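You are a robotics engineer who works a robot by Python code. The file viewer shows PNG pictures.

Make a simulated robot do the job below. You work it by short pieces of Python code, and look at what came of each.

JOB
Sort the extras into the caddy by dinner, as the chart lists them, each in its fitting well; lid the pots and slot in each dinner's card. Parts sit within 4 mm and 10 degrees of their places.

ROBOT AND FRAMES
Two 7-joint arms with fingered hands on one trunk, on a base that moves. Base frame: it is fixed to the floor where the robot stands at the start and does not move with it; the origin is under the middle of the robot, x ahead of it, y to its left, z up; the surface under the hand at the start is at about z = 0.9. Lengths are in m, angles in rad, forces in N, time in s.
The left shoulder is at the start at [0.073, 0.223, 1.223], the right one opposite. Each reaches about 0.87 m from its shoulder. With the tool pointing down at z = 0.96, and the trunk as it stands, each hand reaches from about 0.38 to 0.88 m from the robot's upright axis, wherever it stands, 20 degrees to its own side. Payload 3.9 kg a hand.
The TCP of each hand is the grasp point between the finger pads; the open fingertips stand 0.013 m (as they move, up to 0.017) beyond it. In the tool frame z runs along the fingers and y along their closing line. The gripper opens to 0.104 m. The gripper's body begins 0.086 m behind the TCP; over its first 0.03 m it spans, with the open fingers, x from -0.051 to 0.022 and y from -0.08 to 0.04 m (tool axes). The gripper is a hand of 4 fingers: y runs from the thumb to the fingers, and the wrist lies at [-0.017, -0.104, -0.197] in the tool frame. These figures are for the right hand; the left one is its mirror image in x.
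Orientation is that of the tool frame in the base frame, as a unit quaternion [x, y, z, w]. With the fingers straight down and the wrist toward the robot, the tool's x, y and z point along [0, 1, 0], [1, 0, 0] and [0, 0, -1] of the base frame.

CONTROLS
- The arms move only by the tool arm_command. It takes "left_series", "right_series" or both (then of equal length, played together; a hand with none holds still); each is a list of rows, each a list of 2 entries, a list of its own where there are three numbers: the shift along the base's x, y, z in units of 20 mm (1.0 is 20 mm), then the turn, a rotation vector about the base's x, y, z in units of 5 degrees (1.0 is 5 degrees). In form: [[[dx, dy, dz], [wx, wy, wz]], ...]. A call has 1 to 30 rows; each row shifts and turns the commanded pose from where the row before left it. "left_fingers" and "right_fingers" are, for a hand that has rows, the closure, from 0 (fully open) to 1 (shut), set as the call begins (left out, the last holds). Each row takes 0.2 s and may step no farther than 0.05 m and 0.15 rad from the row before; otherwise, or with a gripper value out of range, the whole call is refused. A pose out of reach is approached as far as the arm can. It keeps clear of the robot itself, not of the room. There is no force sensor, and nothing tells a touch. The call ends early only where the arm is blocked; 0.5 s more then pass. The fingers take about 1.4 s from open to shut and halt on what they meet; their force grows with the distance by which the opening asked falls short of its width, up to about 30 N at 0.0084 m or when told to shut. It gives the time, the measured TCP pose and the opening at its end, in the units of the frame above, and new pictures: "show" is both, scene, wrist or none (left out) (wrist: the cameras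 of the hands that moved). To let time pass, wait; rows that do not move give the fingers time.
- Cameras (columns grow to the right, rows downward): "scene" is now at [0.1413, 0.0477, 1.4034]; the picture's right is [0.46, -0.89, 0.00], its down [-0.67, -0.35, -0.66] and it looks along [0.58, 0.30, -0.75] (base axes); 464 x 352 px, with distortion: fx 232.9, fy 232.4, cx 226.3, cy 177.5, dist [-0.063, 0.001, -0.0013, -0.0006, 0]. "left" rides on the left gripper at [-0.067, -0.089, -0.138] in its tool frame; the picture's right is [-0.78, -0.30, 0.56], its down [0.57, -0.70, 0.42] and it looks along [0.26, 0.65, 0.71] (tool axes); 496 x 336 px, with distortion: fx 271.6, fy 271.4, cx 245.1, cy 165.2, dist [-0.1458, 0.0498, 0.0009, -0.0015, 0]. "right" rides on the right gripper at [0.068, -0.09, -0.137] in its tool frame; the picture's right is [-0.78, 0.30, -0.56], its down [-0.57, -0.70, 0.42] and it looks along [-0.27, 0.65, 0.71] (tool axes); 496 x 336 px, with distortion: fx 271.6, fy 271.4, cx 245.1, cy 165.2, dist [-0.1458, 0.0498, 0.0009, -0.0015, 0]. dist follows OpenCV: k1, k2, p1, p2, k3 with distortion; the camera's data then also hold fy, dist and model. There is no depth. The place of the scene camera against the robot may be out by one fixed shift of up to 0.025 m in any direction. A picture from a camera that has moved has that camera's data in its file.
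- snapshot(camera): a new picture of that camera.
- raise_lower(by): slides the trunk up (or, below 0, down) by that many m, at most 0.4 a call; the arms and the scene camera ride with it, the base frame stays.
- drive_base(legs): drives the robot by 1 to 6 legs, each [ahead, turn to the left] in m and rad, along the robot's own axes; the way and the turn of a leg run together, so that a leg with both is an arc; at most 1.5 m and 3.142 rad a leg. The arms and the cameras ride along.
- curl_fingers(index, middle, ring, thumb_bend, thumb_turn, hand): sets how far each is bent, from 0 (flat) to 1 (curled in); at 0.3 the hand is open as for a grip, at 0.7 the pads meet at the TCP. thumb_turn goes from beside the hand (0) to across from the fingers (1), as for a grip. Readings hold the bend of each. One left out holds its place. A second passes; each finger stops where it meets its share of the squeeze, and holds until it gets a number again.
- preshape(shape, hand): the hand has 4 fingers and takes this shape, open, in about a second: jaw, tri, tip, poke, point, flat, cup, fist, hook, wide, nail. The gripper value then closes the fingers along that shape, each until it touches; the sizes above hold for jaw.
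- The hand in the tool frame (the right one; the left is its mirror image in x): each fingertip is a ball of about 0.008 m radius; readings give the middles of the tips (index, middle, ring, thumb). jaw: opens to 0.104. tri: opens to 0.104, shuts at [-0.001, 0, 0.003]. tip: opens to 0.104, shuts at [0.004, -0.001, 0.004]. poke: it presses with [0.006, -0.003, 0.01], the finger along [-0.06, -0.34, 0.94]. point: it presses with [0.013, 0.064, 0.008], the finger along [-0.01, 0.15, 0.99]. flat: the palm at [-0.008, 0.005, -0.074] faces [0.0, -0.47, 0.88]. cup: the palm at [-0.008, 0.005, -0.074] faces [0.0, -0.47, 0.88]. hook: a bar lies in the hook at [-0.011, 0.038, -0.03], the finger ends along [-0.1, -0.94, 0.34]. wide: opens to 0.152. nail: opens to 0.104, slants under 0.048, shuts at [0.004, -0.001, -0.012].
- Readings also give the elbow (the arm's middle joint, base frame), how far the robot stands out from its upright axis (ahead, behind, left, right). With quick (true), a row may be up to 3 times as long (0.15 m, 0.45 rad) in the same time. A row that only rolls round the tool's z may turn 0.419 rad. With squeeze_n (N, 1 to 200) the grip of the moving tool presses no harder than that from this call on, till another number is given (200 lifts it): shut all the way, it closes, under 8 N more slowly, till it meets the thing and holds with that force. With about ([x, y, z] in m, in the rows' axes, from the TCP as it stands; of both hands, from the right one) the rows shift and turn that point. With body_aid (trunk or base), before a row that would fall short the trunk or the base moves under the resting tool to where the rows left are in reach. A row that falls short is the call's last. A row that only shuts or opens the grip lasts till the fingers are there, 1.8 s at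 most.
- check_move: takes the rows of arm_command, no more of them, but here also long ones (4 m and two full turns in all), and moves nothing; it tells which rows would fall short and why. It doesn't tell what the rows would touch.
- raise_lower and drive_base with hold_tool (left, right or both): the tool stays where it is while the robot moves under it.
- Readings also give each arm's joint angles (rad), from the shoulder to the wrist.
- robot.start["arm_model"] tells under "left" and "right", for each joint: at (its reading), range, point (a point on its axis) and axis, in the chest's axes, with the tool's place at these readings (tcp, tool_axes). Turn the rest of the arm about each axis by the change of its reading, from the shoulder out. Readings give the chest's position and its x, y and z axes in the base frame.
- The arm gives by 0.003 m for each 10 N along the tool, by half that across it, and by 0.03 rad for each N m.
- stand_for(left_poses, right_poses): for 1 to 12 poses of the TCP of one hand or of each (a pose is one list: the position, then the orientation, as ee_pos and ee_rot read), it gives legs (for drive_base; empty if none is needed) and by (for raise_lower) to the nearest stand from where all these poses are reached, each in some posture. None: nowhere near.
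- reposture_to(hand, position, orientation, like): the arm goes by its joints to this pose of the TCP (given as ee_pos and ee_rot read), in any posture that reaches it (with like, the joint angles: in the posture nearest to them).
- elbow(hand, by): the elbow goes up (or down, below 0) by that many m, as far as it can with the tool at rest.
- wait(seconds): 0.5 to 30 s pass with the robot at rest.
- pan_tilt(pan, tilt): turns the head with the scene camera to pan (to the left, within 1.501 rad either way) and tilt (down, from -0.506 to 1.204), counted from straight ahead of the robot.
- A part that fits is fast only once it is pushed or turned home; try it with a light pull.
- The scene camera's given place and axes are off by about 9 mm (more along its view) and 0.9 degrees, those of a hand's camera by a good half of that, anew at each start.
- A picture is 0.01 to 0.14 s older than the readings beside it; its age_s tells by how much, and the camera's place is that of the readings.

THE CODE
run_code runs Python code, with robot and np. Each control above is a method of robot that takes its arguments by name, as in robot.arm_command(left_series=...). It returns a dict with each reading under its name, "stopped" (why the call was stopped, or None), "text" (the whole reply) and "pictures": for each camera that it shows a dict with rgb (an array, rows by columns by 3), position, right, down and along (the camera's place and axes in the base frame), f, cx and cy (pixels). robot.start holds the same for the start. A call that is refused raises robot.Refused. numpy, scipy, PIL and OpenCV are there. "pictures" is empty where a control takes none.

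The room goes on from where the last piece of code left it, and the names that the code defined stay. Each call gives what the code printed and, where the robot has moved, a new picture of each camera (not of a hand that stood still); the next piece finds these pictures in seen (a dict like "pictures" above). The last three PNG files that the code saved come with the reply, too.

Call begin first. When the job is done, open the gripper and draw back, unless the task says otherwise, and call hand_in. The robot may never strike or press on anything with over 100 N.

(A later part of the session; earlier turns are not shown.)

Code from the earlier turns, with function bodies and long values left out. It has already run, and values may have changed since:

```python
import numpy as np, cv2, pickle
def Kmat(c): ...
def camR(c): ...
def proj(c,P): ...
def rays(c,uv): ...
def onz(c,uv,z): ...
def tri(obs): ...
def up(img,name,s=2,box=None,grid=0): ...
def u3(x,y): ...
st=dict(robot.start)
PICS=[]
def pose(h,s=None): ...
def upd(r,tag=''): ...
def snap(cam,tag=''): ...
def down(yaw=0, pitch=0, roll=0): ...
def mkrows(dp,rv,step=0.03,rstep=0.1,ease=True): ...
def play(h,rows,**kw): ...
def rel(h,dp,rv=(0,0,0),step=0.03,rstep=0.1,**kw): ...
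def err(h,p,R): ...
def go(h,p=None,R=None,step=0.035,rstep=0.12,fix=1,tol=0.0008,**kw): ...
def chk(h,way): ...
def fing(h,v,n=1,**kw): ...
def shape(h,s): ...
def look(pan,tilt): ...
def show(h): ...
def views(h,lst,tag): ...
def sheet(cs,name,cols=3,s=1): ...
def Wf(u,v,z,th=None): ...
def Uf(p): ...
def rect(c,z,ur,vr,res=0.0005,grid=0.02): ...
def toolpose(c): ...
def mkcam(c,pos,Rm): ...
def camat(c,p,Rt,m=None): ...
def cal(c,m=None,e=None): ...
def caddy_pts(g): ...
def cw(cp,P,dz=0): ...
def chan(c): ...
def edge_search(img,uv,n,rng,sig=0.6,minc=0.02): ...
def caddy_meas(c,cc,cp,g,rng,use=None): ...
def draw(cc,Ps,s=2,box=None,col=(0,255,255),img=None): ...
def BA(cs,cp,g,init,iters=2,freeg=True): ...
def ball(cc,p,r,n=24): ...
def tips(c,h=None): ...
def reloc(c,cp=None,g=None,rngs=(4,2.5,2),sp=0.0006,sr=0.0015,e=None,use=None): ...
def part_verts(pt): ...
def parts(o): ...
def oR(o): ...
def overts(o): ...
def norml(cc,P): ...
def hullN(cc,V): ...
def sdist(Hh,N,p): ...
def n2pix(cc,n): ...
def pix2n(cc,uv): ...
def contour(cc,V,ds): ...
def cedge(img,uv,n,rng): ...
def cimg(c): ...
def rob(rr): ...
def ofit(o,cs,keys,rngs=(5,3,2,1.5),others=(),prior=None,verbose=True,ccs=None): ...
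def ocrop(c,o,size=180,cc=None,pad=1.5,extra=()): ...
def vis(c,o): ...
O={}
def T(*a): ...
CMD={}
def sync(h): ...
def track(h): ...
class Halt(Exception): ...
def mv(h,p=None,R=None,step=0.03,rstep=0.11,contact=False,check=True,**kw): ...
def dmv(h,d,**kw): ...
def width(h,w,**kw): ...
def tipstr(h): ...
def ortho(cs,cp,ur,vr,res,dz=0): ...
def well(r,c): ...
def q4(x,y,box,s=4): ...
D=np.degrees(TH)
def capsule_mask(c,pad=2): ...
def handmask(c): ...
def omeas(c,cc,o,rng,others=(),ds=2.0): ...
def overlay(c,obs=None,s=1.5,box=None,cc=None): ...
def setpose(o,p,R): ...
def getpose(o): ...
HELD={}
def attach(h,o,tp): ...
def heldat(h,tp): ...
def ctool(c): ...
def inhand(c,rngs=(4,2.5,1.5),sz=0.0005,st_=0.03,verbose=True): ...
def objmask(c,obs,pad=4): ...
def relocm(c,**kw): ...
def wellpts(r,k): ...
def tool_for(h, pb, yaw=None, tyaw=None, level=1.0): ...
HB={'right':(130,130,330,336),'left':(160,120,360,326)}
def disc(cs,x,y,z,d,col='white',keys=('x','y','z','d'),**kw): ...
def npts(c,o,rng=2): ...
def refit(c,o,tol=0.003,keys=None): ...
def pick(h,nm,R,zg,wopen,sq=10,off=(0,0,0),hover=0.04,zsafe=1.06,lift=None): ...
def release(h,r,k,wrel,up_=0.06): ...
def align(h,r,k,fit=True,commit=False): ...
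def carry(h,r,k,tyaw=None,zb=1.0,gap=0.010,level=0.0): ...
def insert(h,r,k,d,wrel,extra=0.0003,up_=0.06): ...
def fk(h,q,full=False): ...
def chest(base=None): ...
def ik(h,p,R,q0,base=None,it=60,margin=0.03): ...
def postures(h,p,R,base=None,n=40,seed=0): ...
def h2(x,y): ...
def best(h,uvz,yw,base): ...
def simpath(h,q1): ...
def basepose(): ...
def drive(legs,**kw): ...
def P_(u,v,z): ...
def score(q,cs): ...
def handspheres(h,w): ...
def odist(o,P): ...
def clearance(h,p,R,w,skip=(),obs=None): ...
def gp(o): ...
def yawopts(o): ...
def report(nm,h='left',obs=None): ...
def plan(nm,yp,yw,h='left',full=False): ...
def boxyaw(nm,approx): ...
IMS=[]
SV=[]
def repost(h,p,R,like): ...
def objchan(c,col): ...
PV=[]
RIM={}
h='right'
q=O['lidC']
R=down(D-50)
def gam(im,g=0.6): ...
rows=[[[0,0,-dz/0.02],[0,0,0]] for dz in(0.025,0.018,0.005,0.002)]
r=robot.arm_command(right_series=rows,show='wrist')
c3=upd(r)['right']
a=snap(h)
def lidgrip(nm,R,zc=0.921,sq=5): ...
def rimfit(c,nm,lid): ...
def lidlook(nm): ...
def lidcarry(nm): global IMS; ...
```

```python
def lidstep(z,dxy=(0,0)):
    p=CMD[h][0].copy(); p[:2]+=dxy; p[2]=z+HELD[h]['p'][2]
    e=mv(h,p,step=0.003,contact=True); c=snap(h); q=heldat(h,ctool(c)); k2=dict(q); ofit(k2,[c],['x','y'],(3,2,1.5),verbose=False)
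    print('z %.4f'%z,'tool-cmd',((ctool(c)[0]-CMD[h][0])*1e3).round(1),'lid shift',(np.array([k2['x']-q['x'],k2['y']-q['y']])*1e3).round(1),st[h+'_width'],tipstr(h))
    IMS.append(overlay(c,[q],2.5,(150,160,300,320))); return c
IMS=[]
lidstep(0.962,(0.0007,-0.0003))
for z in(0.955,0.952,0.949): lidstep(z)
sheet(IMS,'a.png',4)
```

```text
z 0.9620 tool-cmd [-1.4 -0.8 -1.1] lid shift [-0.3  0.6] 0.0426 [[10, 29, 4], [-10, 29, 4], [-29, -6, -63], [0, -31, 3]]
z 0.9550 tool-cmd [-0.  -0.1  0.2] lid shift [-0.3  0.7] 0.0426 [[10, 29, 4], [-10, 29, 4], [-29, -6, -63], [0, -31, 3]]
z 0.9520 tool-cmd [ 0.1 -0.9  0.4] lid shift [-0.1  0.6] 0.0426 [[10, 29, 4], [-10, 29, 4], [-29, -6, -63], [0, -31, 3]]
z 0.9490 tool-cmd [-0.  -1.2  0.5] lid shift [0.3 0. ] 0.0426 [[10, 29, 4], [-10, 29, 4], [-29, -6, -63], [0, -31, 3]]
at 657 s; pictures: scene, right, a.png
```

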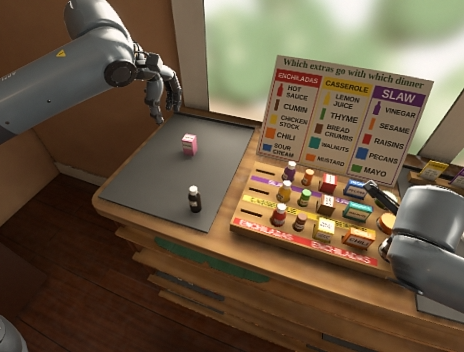

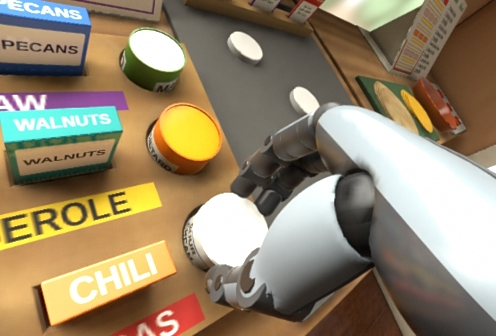

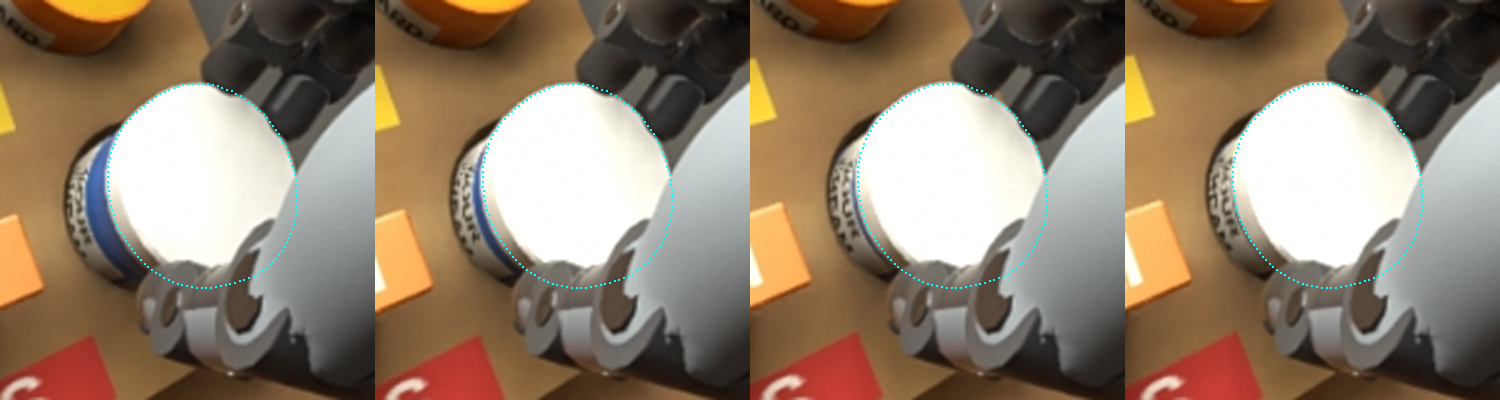

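```python
IMS=[]; lidstep(0.9475)
width(h,0.060); q=HELD.pop(h)['o']; dmv(h,(0,0,0.012),step=0.006); dmv(h,(0,0,0.04),step=0.02)
LIDOF={'sour':'lidC'}
q.update(x=RIM['sour']['x'],y=RIM['sour']['y'],z=0.949,rx=0,ry=0,piv=0)
def lidviews(nm):
    u,v,_=Uf([RIM[nm]['x'],RIM[nm]['y'],0]); out=[]
    for (du,dv,z),R in (((0.0,-0.05,1.03),down(D-30,-5)),((0.03,-0.075,1.03),down(D+15,-10)),((-0.04,-0.09,1.02),down(D,10)),((0.0,-0.13,1.01),down(D+35,8))):
        try: mv(h,P_(u+du,v+dv,z),R)
        except Halt as e: print(str(e)[:100]); continue
        c=snap(h,'lid'); relocm(c,sp=0.0006,sr=0.0015); out.append(c)
    return out
def lidtop(nm,cs,tilt=True):
    q=O[LIDOF[nm]]; k=dict(q,name=nm+' lid',piv=0.009,col='white')
    ofit(k,cs,['x','y','z']+(['rx','ry'] if tilt else []),(3,2,1.5),prior=dict(rx=.1,ry=.1)); print('  top z %.1f'%((k['z']+k['h'])*1e3),'off rim',((np.array([k['x'],k['y']])-[RIM[nm]['x'],RIM[nm]['y']])*1e3).round(1)); return k
L1=lidviews('sour'); k=lidtop('sour',L1)
sheet(IMS+[ocrop(c,k,375,pad=1.5) for c in L1],'a.png',5)
```

```text
z 0.9475 tool-cmd [ 0.  -1.   1.5] lid shift [ 0.4 -0.3] 0.0425 [[10, 29, 4], [-10, 29, 4], [-29, -6, -63], [0, -31, 3]]
sour lid x=449.8(0.1) y=141.7(0.1) z=949.5(0.1) rx=0.9(0.4) ry=-2.0(0.4) n [119, 117, 104, 92] med 0.57
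  top z 958.5 off rim [ 0.2 -0.4]
at 668 s; pictures: scene, right, a.png
```

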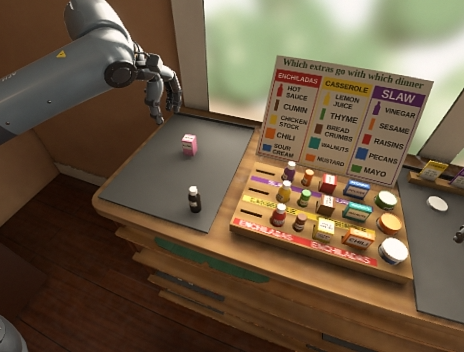

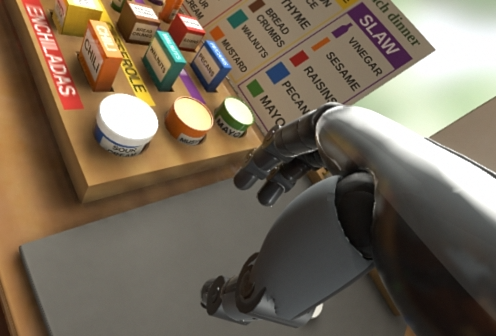

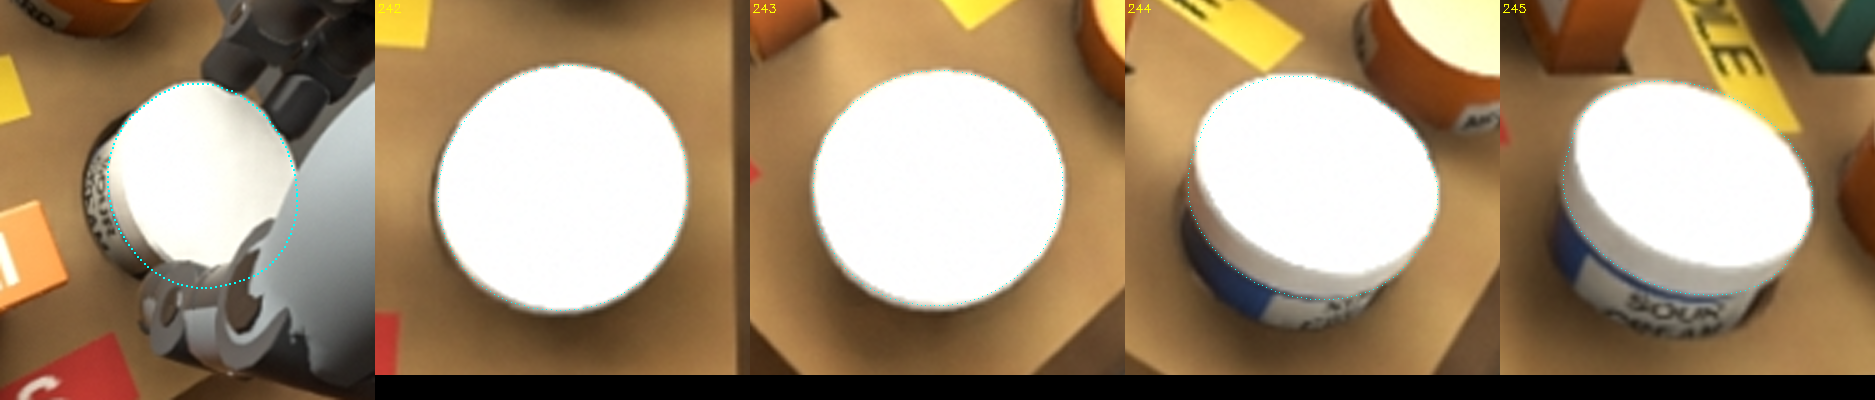

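```python
mv(h,np.r_[CMD[h][0][:2],1.04]); shape(h,'poke'); print(tipstr(h),st['right_bend'])
PK=np.array([0.006,-0.003,0.010])
def press(nm,ztop,R,give=0.008,maxtrav=0.016):
    global IMS; IMS=[]
    P=np.array([RIM[nm]['x'],RIM[nm]['y'],ztop])-R.apply(PK)
    mv(h,P+[0,0,0.07],R); mv(h,P+[0,0,0.012],step=0.015); mv(h,P+[0,0,0.004],step=0.004); c=snap(h); IMS.append(overlay(c,[O[LIDOF[nm]]],2,HB[h]))
    for dz in np.arange(0.0,maxtrav+1e-6,0.002):
        mv(h,P-[0,0,dz],contact=True); c=snap(h); e=ctool(c)[0]-CMD[h][0]
        print('over %.0f'%(dz*1e3),'give',(e*1e3).round(1),'tcp z %.4f'%ctool(c)[0][2],'tip',tipstr(h)[0])
        if e[2]>give: break
    IMS.append(overlay(c,[O[LIDOF[nm]]],2,HB[h])); upd(robot.wait(seconds=0.7))
    mv(h,P+[0,0,0.004],step=0.005,contact=True); mv(h,P+[0,0,0.06],step=0.02)
press('sour',0.9585,down(D-10))
sheet(IMS,'a.png',4)
```

```text
[[6, -3, 1], [-11, -3, -42], [-30, -7, -49], [18, 3, -34]] [0.72, 0.91, 0.92, 1.0, 0.85]
over 0 give [ 0.8 -1.1 -0.1] tcp z 0.9684 tip [5, -15, -5]
over 2 give [-0.4 -1.  -0. ] tcp z 0.9665 tip [5, -15, -5]
over 4 give [-0.3 -0.2 -0.1] tcp z 0.9644 tip [5, -15, -5]
over 6 give [-1.4 -0.   2.1] tcp z 0.9646 tip [4, -15, -3]
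over 8 give [-1.5  0.   4.7] tcp z 0.9652 tip [6, -13, -3]
over 10 give [-3.4 -0.3  7.2] tcp z 0.9657 tip [6, -12, -3]
over 12 give [-3.8 -0.4  9.8] tcp z 0.9663 tip [6, -12, -3]
at 685 s; pictures: scene, right, a.png
```

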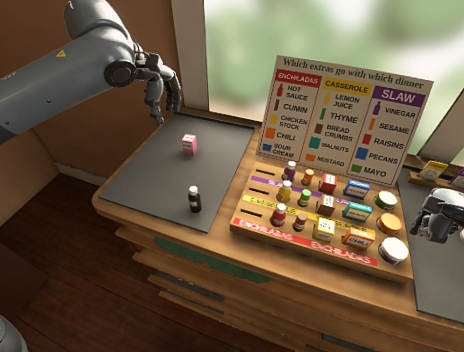

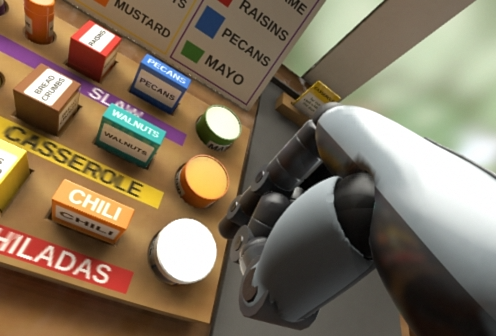

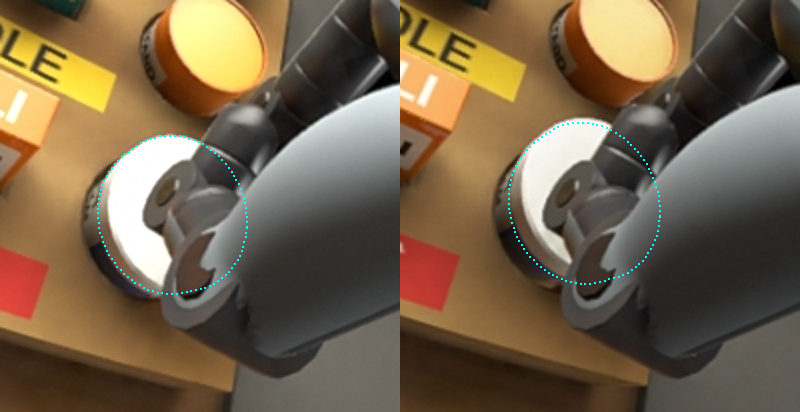

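```python
mv(h,np.r_[CMD[h][0][:2],1.04]); shape(h,'tri'); width(h,0.060)
L2=lidviews('sour'); k=lidtop('sour',L2)
def fixedcrop(c,P,half=36,s=5):
    uv=proj(cal(c),P)[0]; A=np.array([[s,0,s*(half-uv[0])],[0,s,s*(half-uv[1])]]); return cv2.warpAffine(c['rgb'],A,(2*half*s,2*half*s),flags=cv2.INTER_CUBIC)
P=np.array([RIM['sour']['x'],RIM['sour']['y'],0.95])
sheet([fixedcrop(c,P,46,4) for c in(L1[2],L2[2],L1[3],L2[3])],'a.png',4)
```

```text
sour lid x=451.4(0.1) y=141.7(0.1) z=948.7(0.1) rx=0.4(0.4) ry=-2.4(0.4) n [117, 116, 102, 94] med 0.52
  top z 957.7 off rim [ 1.8 -0.4]
at 696 s; pictures: scene, right, a.png
```

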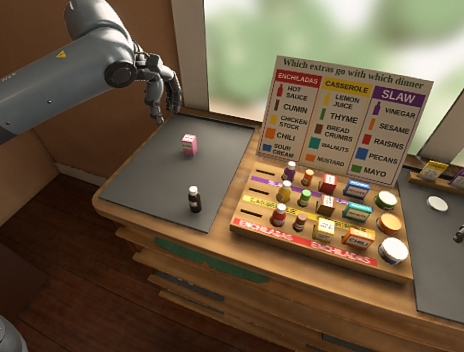

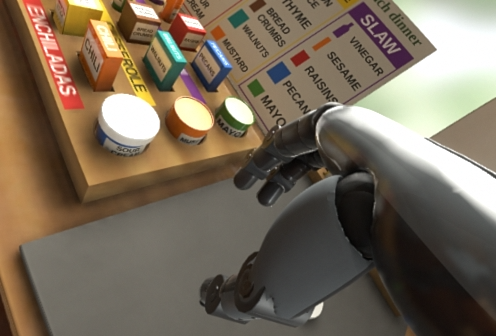

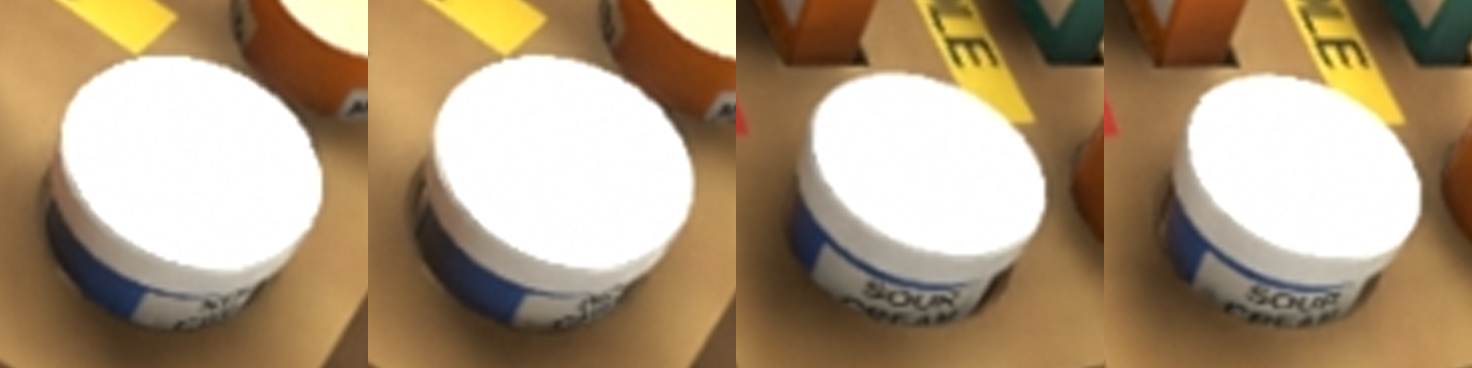

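```python
def pulltest(nm,k):
    global IMS; IMS=[]
    R=down(D-50); t=np.array([k['x'],k['y'],0])+R.apply([0.0,-0.0005,0]); zt=k['z']+k['h']
    width(h,0.061); mv(h,t+[0,0,1.03],R); mv(h,t+[0,0,zt+0.02],step=0.015); mv(h,t+[0,0,zt],step=0.006)
    fing(h,1.0,squeeze_n=5); fing(h,1.0,n=3); print(st[h+'_width'],tipstr(h)); c0=snap(h)
    print(dmv(h,(0,0,0.007),step=0.003,contact=True)); fing(h,1.0,n=2); c1=snap(h); print(st[h+'_width'],tipstr(h))
    print(dmv(h,(0,0,-0.0075),step=0.003,contact=True)); c2=snap(h)
    width(h,0.060); dmv(h,(0,0,0.012),step=0.006); dmv(h,(0,0,0.05),step=0.02)
    IMS=[gam(up(c,None,5,(160,185,250,290)),0.8) for c in(c0,c1,c2)]
pulltest('sour',k); sheet(IMS,'a.png',4)
```

```text
Traceback (most recent call last):
  File "code91", line 10, in <module>
    pulltest('sour',k); sheet(IMS,'a.png',4)
    ~~~~~~~~^^^^^^^^^^
  File "code91", line 4, in pulltest
    width(h,0.061); mv(h,t+[0,0,1.03],R); mv(h,t+[0,0,zt+0.02],step=0.015); mv(h,t+[0,0,zt],step=0.006)
                                                                            ~~^^^^^^^^^^^^^^^^^^^^^^^^^
Halt: right hand would fall short: row 3, 5 (row 3: joint 1, 2 at its end (1 is at the shoulder); short by 0.005 m and 0.0 rad; another posture of the arm reaches the last pose; with body_aid the robot looks for a place from which the rows are in reach)
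right fingertips at the last pose, as now bent (base frame): [[0.487, 0.126, 0.952], [0.475, 0.109, 0.952], [0.427, 0.122, 1.011], [0.42, 0.166, 0.954]]
at 702 s; pictures: scene, right
```

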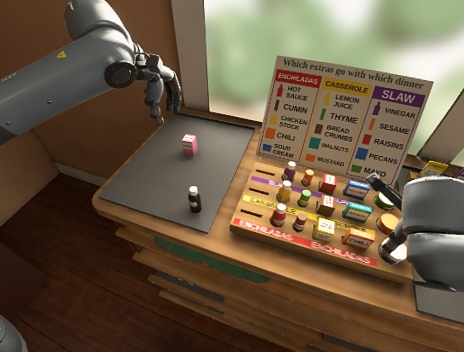

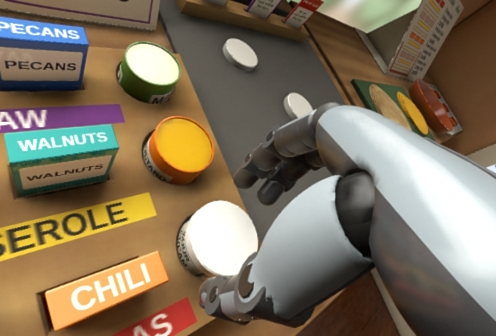

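```python
show(h); mv(h,np.r_[CMD[h][0][:2],1.07]); mv(h,P_(0.53,0.0,1.09),down(D-40)); show(h)
repost(h,P_(0.53,0.0,1.09),down(D-40),[0.7,1.0,-0.8,2.1,0.6,-1.5,1.7])
pulltest('sour',k); sheet(IMS,'a.png',4); show(h)
```

```text
right [0.4522 0.1408 0.9778] [ 0.9003  0.4352 -0.002  -0.002 ] w 0.0623 q [-1.122, 2.564, 0.927, 2.288, 1.154, -1.312, 2.403] elb [0.2496, -0.0878, 1.3615]
right [0.5188 0.1075 1.0886] [ 0.8578  0.5139 -0.001  -0.002 ] w 0.0623 q [-0.883, 2.388, 0.918, 2.145, 1.33, -1.243, 1.869] elb [0.2058, -0.1218, 1.3854]
to [ 0.79  1.21 -0.63  2.23  0.85 -1.88  1.63] 5.9639302386681205e-06
  tcp [ 0.49 -0.19  1.09] [0.53 0.   1.15]
  cam [ 0.49 -0.08  1.23] [0.51 0.11 1.28]
  wrist [ 0.41 -0.1   1.28] [0.44 0.05 1.33]
  elbow [ 0.08 -0.25  1.18] [ 0.22 -0.16  1.39]
right [0.5208 0.1092 1.0906] [ 0.8583  0.5132 -0.001   0.    ] w 0.0623 q [0.867, 1.295, -0.728, 2.238, 0.911, -1.81, 1.677] elb [0.256, -0.1558, 1.2084]
0.043 [[10, 29, 4], [-11, 28, 3], [-29, -7, -62], [0, -32, 3]]
[ 0.5766 -1.6821 -0.7105]
0.0424 [[10, 29, 4], [-11, 28, 3], [-30, -6, -62], [1, -32, 3]]
[ 0.3766 -0.0821 -0.0105]
right [0.451  0.1406 1.019 ] [ 0.898  0.44  -0.001  0.002] w 0.0598 q [0.883, 1.23, -0.993, 2.405, 0.827, -1.929, 2.103] elb [0.266, -0.1435, 1.1928]
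at 722 s; pictures: scene, right, a.png
```

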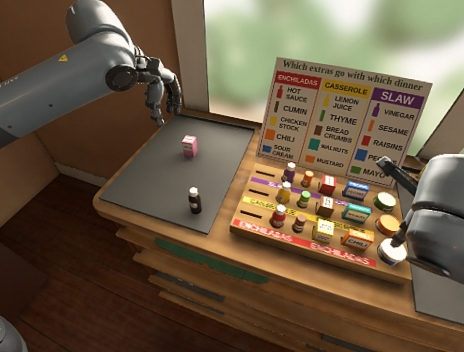

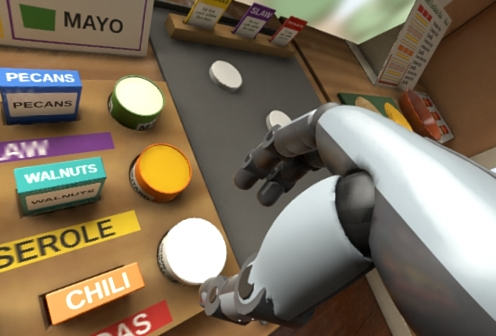

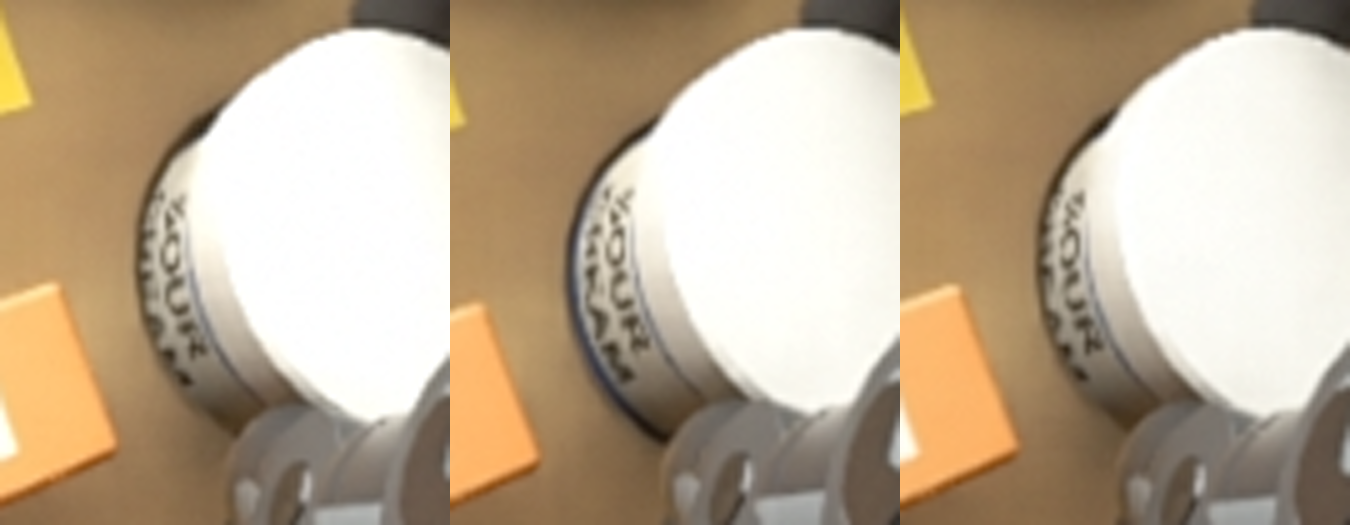

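```python
O['lidC'].update(x=k['x'],y=k['y'],z=k['z'])
def lidfetch(nm,R):
    q=O[nm]; t=np.array([q['x'],q['y'],0]); width(h,0.066)
    mv(h,np.r_[CMD[h][0][:2],1.03]); mv(h,t+[0,0,1.02],R); mv(h,t+[0,0,0.955],step=0.02); a=snap(h); q.update(refit(a,q))
    mv(h,np.array([q['x'],q['y'],0.935]),step=0.012); return lidgrip(nm,R)
R=down(D-50); c1,c2=lidfetch('lidB',R); show(h)
```

```text
lidB x=618.6(0.1) y=-54.8(0.1) n [99] med 0.52
[0.3234 0.5036 0.4   ]
[ 0.6184 -0.0549  0.9212]
lidB x=620.1(0.1) y=-54.6(0.1) n [80] med 0.29
0.0436 [[9, 29, 4], [-11, 28, 5], [-30, -7, -55], [1, -32, 4]]
0.043 [[9, 29, 4], [-11, 28, 5], [-30, -6, -62], [1, -32, 4]]
lidB x=619.1(0.1) y=-53.6(0.1) n [51] med 0.20
[ 1.4686 -0.1456 13.7603]
0.043 [[9, 29, 4], [-11, 28, 5], [-30, -5, -61], [1, -32, 4]]
xy shift -0.1078754529552084 0.08874976730102735
right [ 0.6179 -0.0544  0.9269] [0.8994 0.4372 0.001  0.    ] w 0.043 q [0.672, 1.34, -0.958, 1.744, 0.712, -1.255, 1.634] elb [0.2275, -0.1783, 1.1862]
at 735 s; pictures: scene, right, a.png
```

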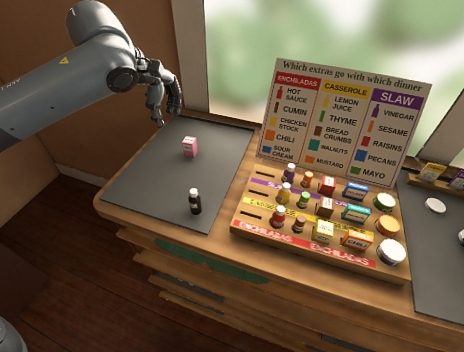

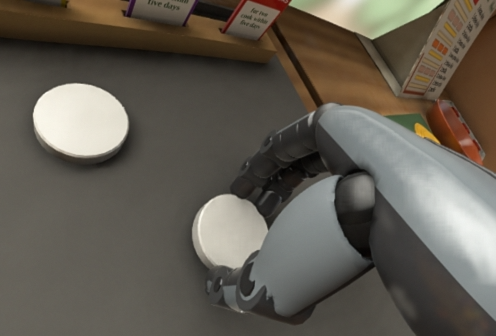

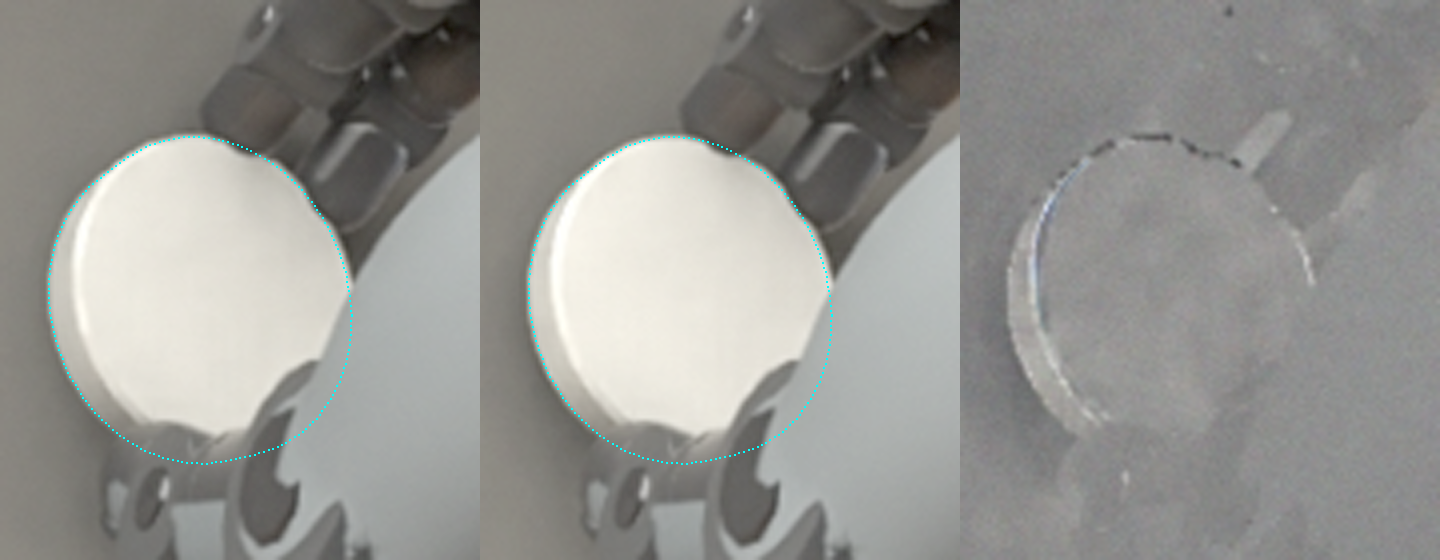

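```python
RIM['mustard'].update(x=0.5215,y=0.1563,d=0.0436)
ds=lidcarry('mustard'); show(h)
```

```text
after lift -0.024274863891227128 0.20020284340428046 0.043
 rim n 39 rim-map [-0.9  0.7] rim-lid [-1.28  0.91] lid fit shift [-0.1  0.5] lid bottom z 1.0069 tool-cmd [ 0.2 -0.2 -0.1] w 0.043
 rim n 38 rim-map [-1.   0.9] rim-lid [-0.84  0.61] lid fit shift [-0.   0.5] lid bottom z 0.9957 tool-cmd [-0.2  0.3  0.6] w 0.043
 rim n 26 rim-map [-1.2  1. ] rim-lid [0.17 1.48] lid fit shift [0.5 0.6] lid bottom z 0.9844 tool-cmd [-1.3 -0.5 -0.5] w 0.0431
 rim n 29 rim-map [-1.8 -1.3] rim-lid [-1.56 -0.04] lid fit shift [0.2 0.1] lid bottom z 0.9772 tool-cmd [-0.3 -1.1  1. ] w 0.0431
right [0.521  0.1541 0.9915] [0.8994 0.4372 0.001  0.    ] w 0.0431 q [0.901, 1.073, -1.03, 2.11, 0.717, -1.84, 1.979] elb [0.2861, -0.1147, 1.165]
at 743 s; pictures: scene, right, a.png
```

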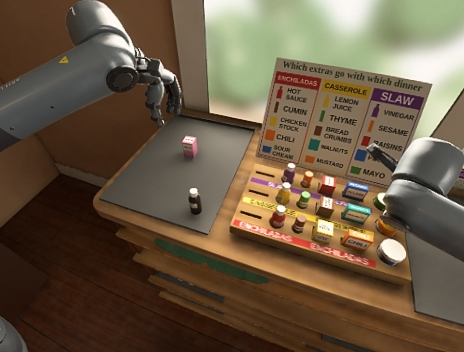

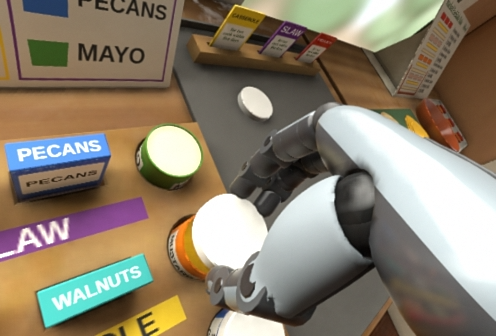

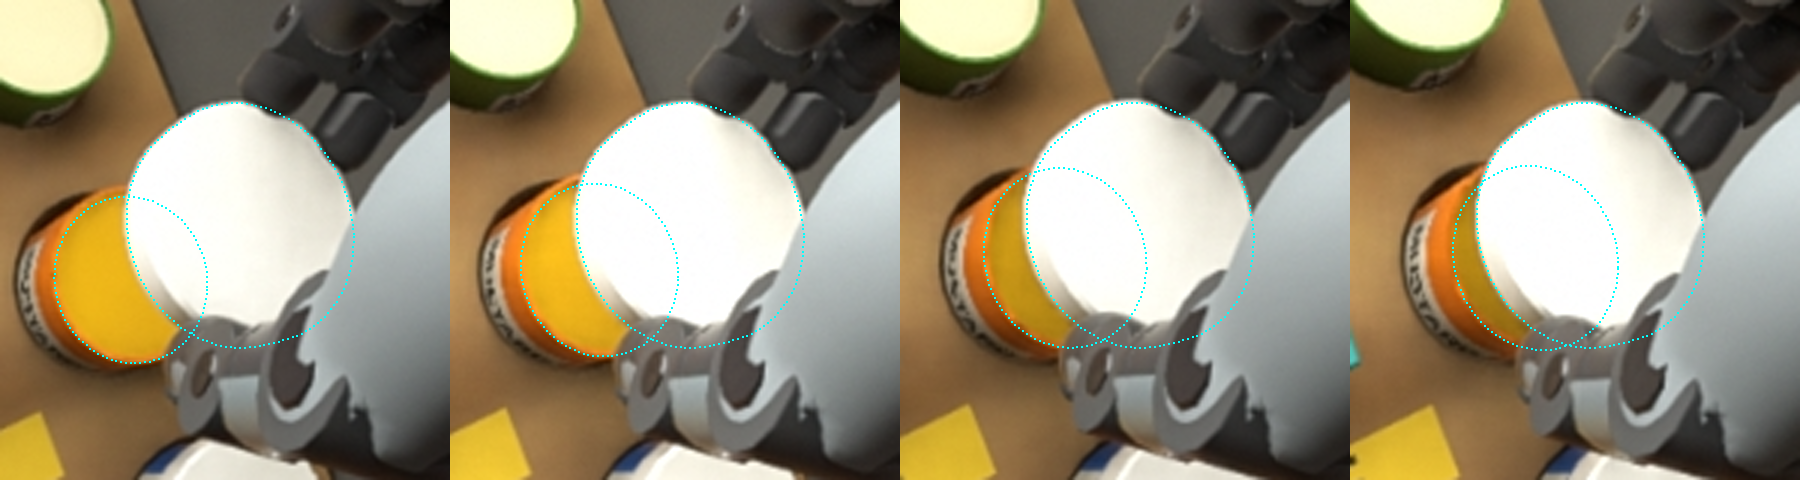

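```python
_objchan2=objchan
def objchan(c,col):
    if col=='hue':
        im=c['rgb'].astype(np.float32); return (im[...,1]-im[...,2]+2)/(im[...,0]-im[...,2]+20)*0.8
    return _objchan2(c,col)
RIM['mustard']['col']='hue'; q=RIM['mustard']
ofit(q,[c for c in PV+SV if vis(c,q)>0.85],['x','y','z','d'],(2,1.5,1.2),others=[o for n,o in O.items() if not n.startswith('lid')])
q.update(z=0.9552); ofit(q,[c for c in PV+SV if vis(c,q)>0.85],['x','y','d'],(1.5,1.2))
IMS=[]
for c in PICS[-4:]:
    lq=heldat(h,ctool(c)); k,n=rimfit(c,'mustard',lq); print(n,((np.array([k['x']-lq['x'],k['y']-lq['y']]))*1e3).round(2)); IMS.append(overlay(c,[lq,k],3,(150,160,300,320)))
sheet(IMS,'a.png',4)
```

```text
code95:4: RuntimeWarning: divide by zero encountered in divide
  im=c['rgb'].astype(np.float32); return (im[...,1]-im[...,2]+2)/(im[...,0]-im[...,2]+20)*0.8
mustard x=521.6(0.0) y=157.0(0.0) z=954.3(0.2) d=43.8(0.1) n [81, 99, 111, 95, 79] med 0.35
mustard x=521.6(0.0) y=157.0(0.0) d=43.6(0.0) n [80, 99, 111, 94, 77] med 0.37
code95:4: RuntimeWarning: invalid value encountered in divide
  im=c['rgb'].astype(np.float32); return (im[...,1]-im[...,2]+2)/(im[...,0]-im[...,2]+20)*0.8
45 [-0.22  0.28]
40 [ 0.15 -0.11]
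35 [0.39 0.15]
30 [-0.1  -0.29]
at 743 s; pictures: a.png
```

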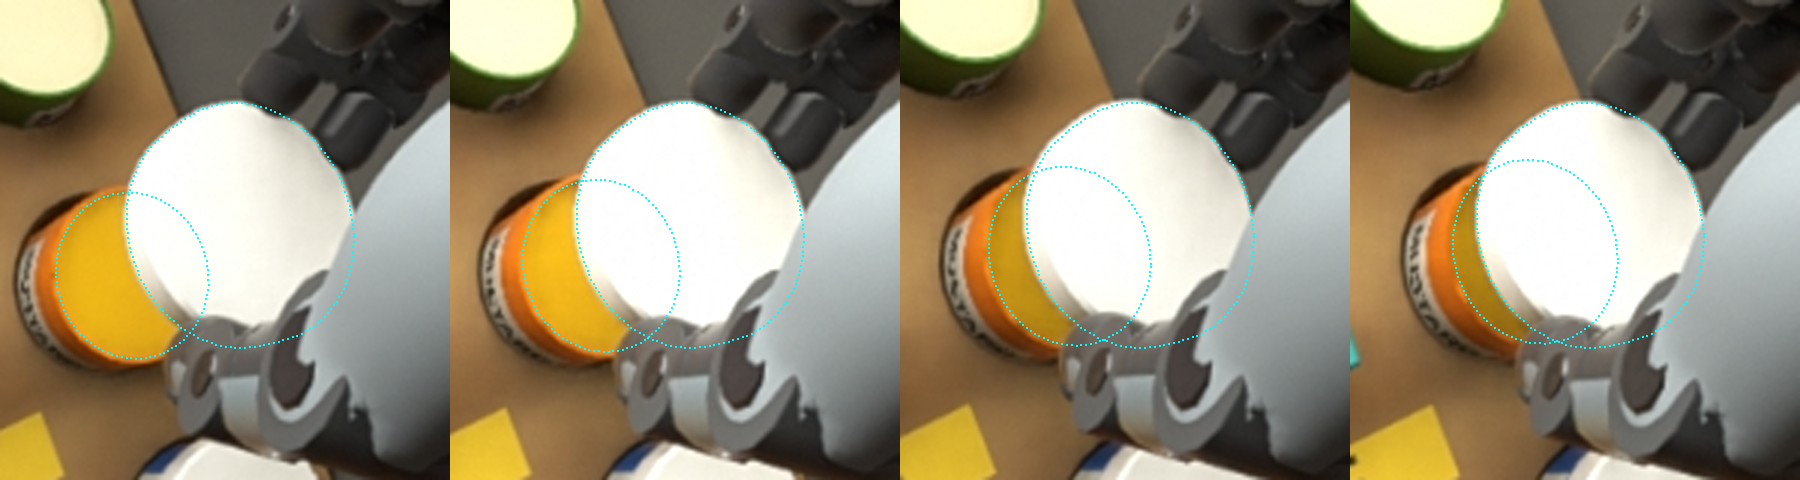

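```python
def lidset(nm,lid,dxy):
    global IMS; IMS=[]
    lidstep(0.962,dxy)
    for z in(0.955,0.952,0.949,0.9475): c=lidstep(z)
    q=HELD[h]['o']; k2=dict(q); ofit(k2,[c],['x','y'],(3,2,1.5),verbose=False); sheet(IMS[1:],'a.png',4)
    if np.hypot(k2['x']-q['x'],k2['y']-q['y'])>0.0015 or ctool(c)[0][2]-CMD[h][0][2]>0.003: raise Halt('lid not going on')
    width(h,0.060); HELD.pop(h); dmv(h,(0,0,0.012),step=0.006); dmv(h,(0,0,0.05),step=0.02)
    LIDOF[nm]=lid; q.update(x=RIM[nm]['x'],y=RIM[nm]['y'],z=0.949,rx=0,ry=0,piv=0)
def pokeon():
    mv(h,np.r_[CMD[h][0][:2],1.04]); shape(h,'poke'); fing(h,0.0,n=2); print(tipstr(h))
lidset('mustard','lidB',(0.0,0.0))
c=snap(h); k=dict(O['lidB']); ofit(k,[c],['x','y'],(3,2,1.5)); print(RIM['mustard']['x'],RIM['mustard']['y'])
pokeon(); press('mustard',0.958,down(D-10),give=0.0065); sheet(IMS,'b.png',4); show(h)
```

```text
z 0.9620 tool-cmd [-0.7 -0.8  0. ] lid shift [0.1 0.9] 0.0428 [[9, 29, 4], [-11, 28, 5], [-30, -5, -61], [1, -32, 3]]
z 0.9550 tool-cmd [-1.1 -0.2 -1.4] lid shift [0.  0.8] 0.0427 [[9, 29, 4], [-11, 28, 5], [-30, -5, -61], [1, -32, 3]]
z 0.9520 tool-cmd [ 0.1  0.1 -0.3] lid shift [0.  0.8] 0.0421 [[9, 29, 4], [-11, 28, 5], [-30, -5, -61], [1, -32, 3]]
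z 0.9490 tool-cmd [0.2 0.  0.5] lid shift [0.4 0.1] 0.042 [[9, 29, 4], [-11, 28, 5], [-30, -5, -61], [0, -32, 2]]
z 0.9475 tool-cmd [0.2 0.2 1.6] lid shift [ 0.5 -0.1] 0.042 [[9, 29, 4], [-11, 28, 5], [-30, -5, -61], [0, -32, 2]]
lidB x=522.7(0.1) y=155.8(0.1) n [84] med 0.25
0.5215533820743731 0.15699643903099245
[[6, -11, -2], [-11, -3, -44], [-30, -6, -54], [17, 0, -35]]
over 0 give [ 0.1 -0.3  0.3] tcp z 0.9683 tip [7, -10, -2]
over 2 give [ 0.7 -0.1  0.4] tcp z 0.9664 tip [7, -10, -2]
over 4 give [0.2 0.  1.7] tcp z 0.9657 tip [6, -13, -4]
over 6 give [0.1 0.1 3.5] tcp z 0.9655 tip [5, -12, -2]
over 8 give [0.3 0.8 5.5] tcp z 0.9655 tip [6, -11, -4]
over 10 give [-1.   0.6  7.6] tcp z 0.9656 tip [6, -10, -2]
right [0.5251 0.1509 1.0286] [0.696 0.718 0.002 0.   ] w 0.0 q [0.85, 1.379, -0.92, 2.253, 0.838, -1.312, 1.342] elb [0.242, -0.1728, 1.2138]
at 766 s; pictures: scene, right, a.png, b.png
```

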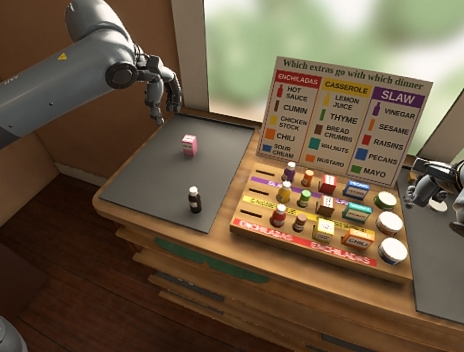

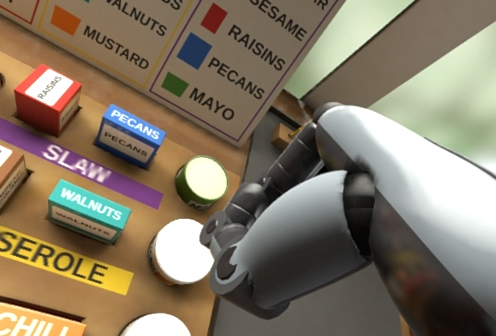

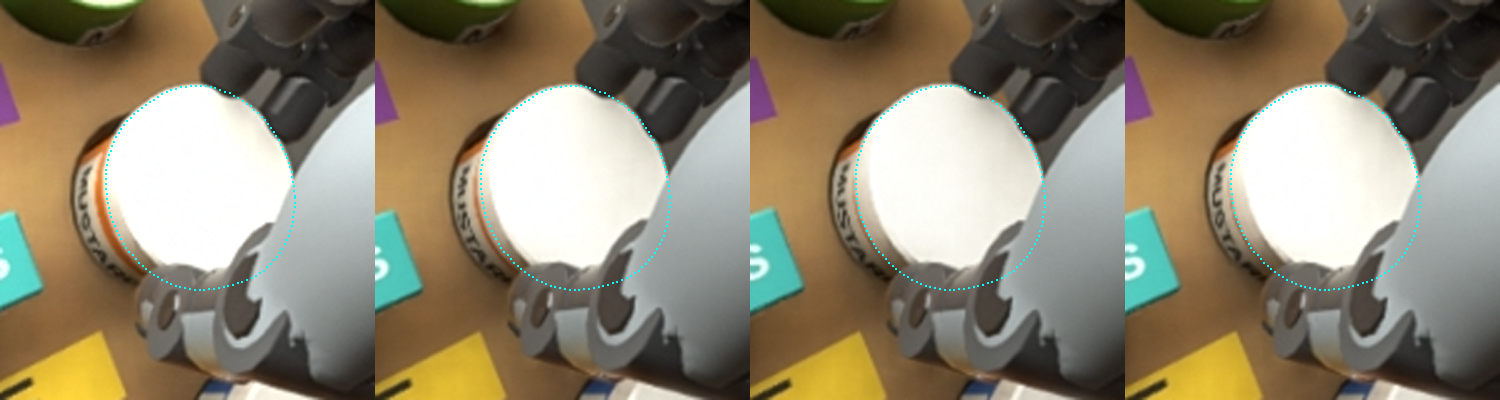

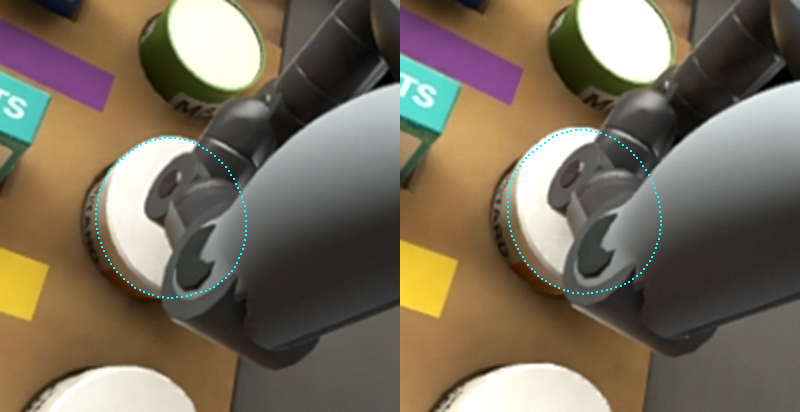

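```python
mv(h,np.r_[CMD[h][0][:2],1.04]); shape(h,'tri'); width(h,0.060)
mv(h,np.r_[CMD[h][0][:2],1.02],down(D-50)); c=snap(h); k=dict(O['lidB']); ofit(k,[c],['x','y'],(3,2,1.5)); O['lidB'].update(k)
pulltest('mustard',k); sheet(IMS,'b.png',4)
q=O['lidA']; print('lidA clearance to rack: u',Uf([q['x'],q['y'],0]))
c1,c2=lidfetch('lidA',down(D-50)); show(h)
```

```text
lidB x=523.5(0.1) y=157.4(0.1) n [88] med 0.40
0.0437 [[9, 30, 4], [-11, 28, 4], [-31, -5, -63], [0, -32, 3]]
[ 0.2852 -0.1358 -0.14  ]
0.0438 [[9, 30, 4], [-11, 28, 4], [-31, -5, -63], [0, -32, 3]]
[-0.8148  0.5642  1.06  ]
lidA clearance to rack: u [ 0.6864 -0.1149  0.    ]
lidA x=695.6(0.1) y=27.7(0.1) n [93] med 0.21
[-0.7998 -0.9898 -0.5   ]
[0.6945 0.0268 0.9208]
lidA x=694.3(0.1) y=27.5(0.1) n [77] med 0.19
0.0446 [[9, 28, 4], [-11, 29, 4], [-30, -7, -55], [0, -31, 2]]
0.0437 [[9, 28, 4], [-11, 29, 4], [-29, -5, -62], [0, -33, 2]]
lidA x=694.8(0.1) y=27.6(0.1) n [49] med 0.17
[ 0.6904 -0.0363 13.3016]
0.0435 [[9, 28, 4], [-11, 29, 4], [-30, -6, -62], [0, -33, 2]]
xy shift -0.15563344333635598 0.05075941475326043
right [0.6961 0.0294 0.9265] [ 0.899  0.438 -0.001 -0.002] w 0.0435 q [0.979, 1.016, -1.131, 1.372, 0.737, -1.299, 1.58] elb [0.2991, -0.0958, 1.1644]
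at 797 s; pictures: scene, right, b.png, a.png
```

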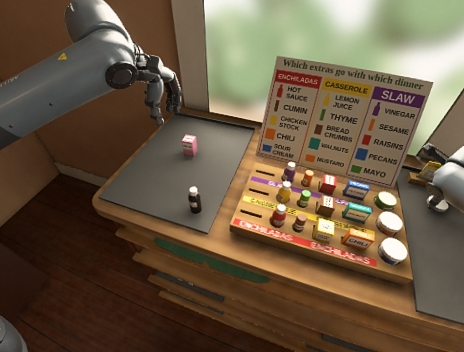

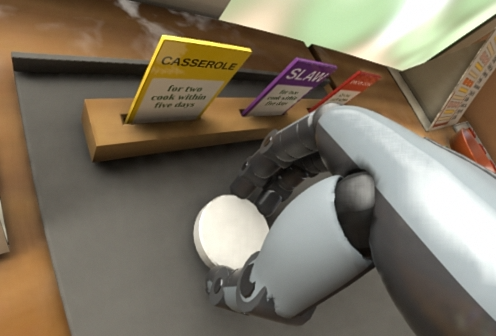

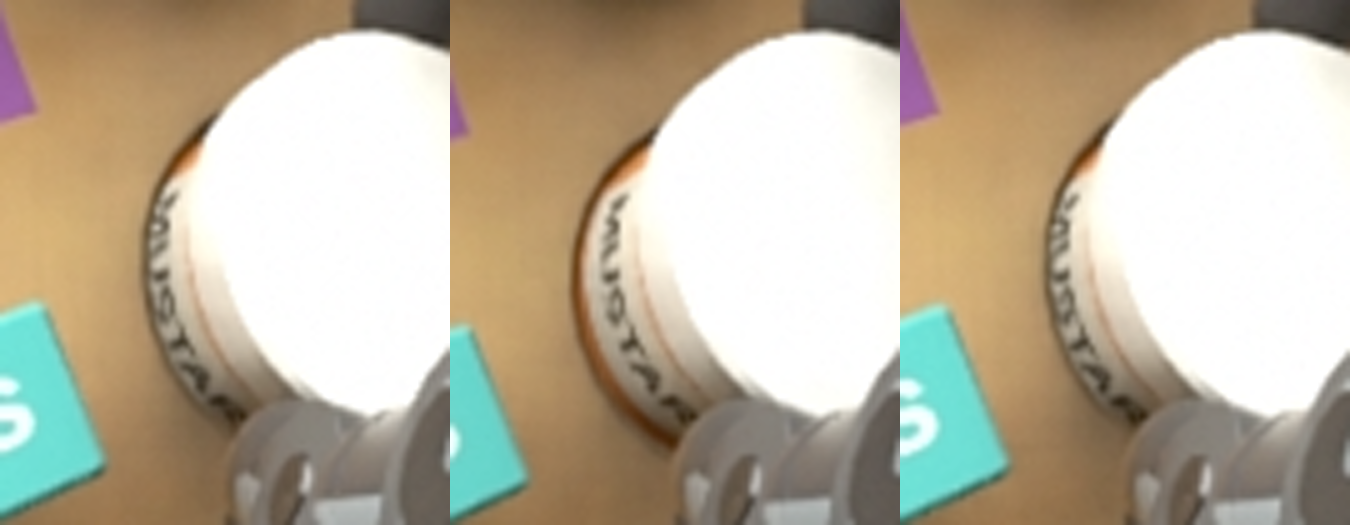

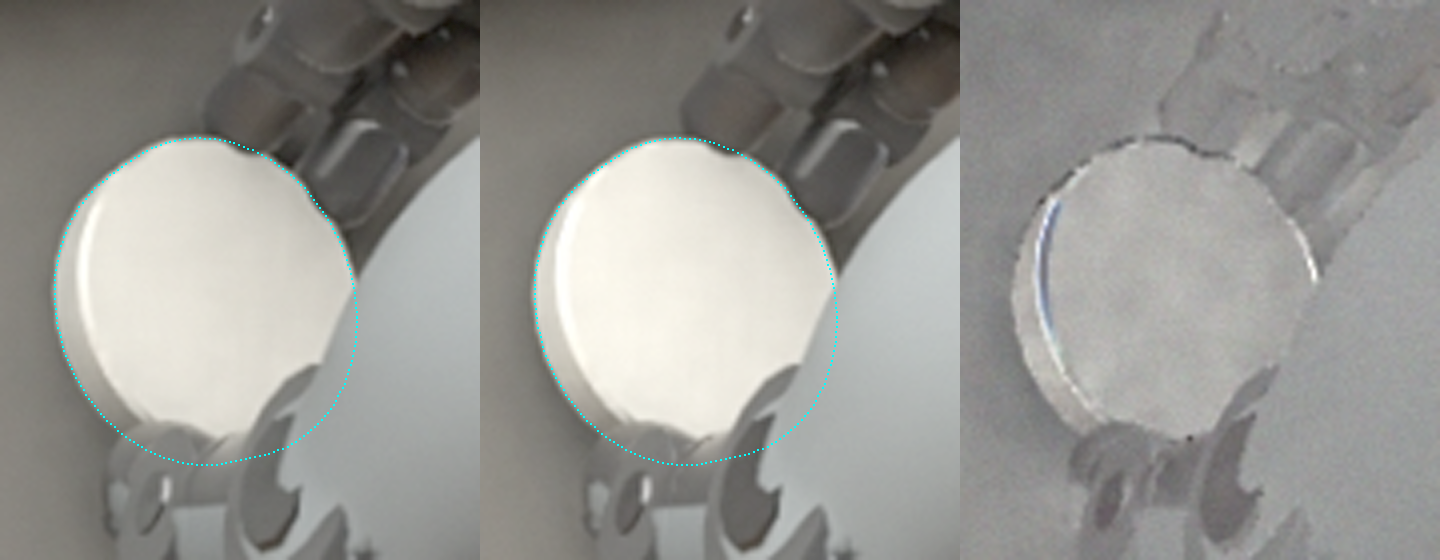

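```python
ds=lidcarry('mayo'); show(h)
```

```text
after lift -0.01619821762444129 0.15348245884915304 0.0435
 rim n 46 rim-map [-0.2 -0. ] rim-lid [ 1.16 -0.12] lid fit shift [0.1 0.2] lid bottom z 1.0067 tool-cmd [-1.3  0.  -0.4] w 0.0435
 rim n 39 rim-map [ 0.8 -0.4] rim-lid [ 0.52 -1.02] lid fit shift [0.1 0.2] lid bottom z 0.9948 tool-cmd [ 0.2  0.4 -0.3] w 0.0435
 rim n 35 rim-map [ 0.1 -0.2] rim-lid [ 0.31 -0.33] lid fit shift [0.  0.2] lid bottom z 0.9853 tool-cmd [-0.2  0.   0.3] w 0.0435
 rim n 29 rim-map [0.1 0. ] rim-lid [0.79 0.15] lid fit shift [0.  0.2] lid bottom z 0.9749 tool-cmd [-0.6 -0.2 -1.1] w 0.0435
right [0.5929 0.1723 0.9887] [ 0.899  0.438 -0.001 -0.002] w 0.0435 q [1.049, 0.958, -1.108, 1.805, 0.745, -1.724, 1.869] elb [0.3131, -0.0768, 1.1743]
at 804 s; pictures: scene, right, a.png
```

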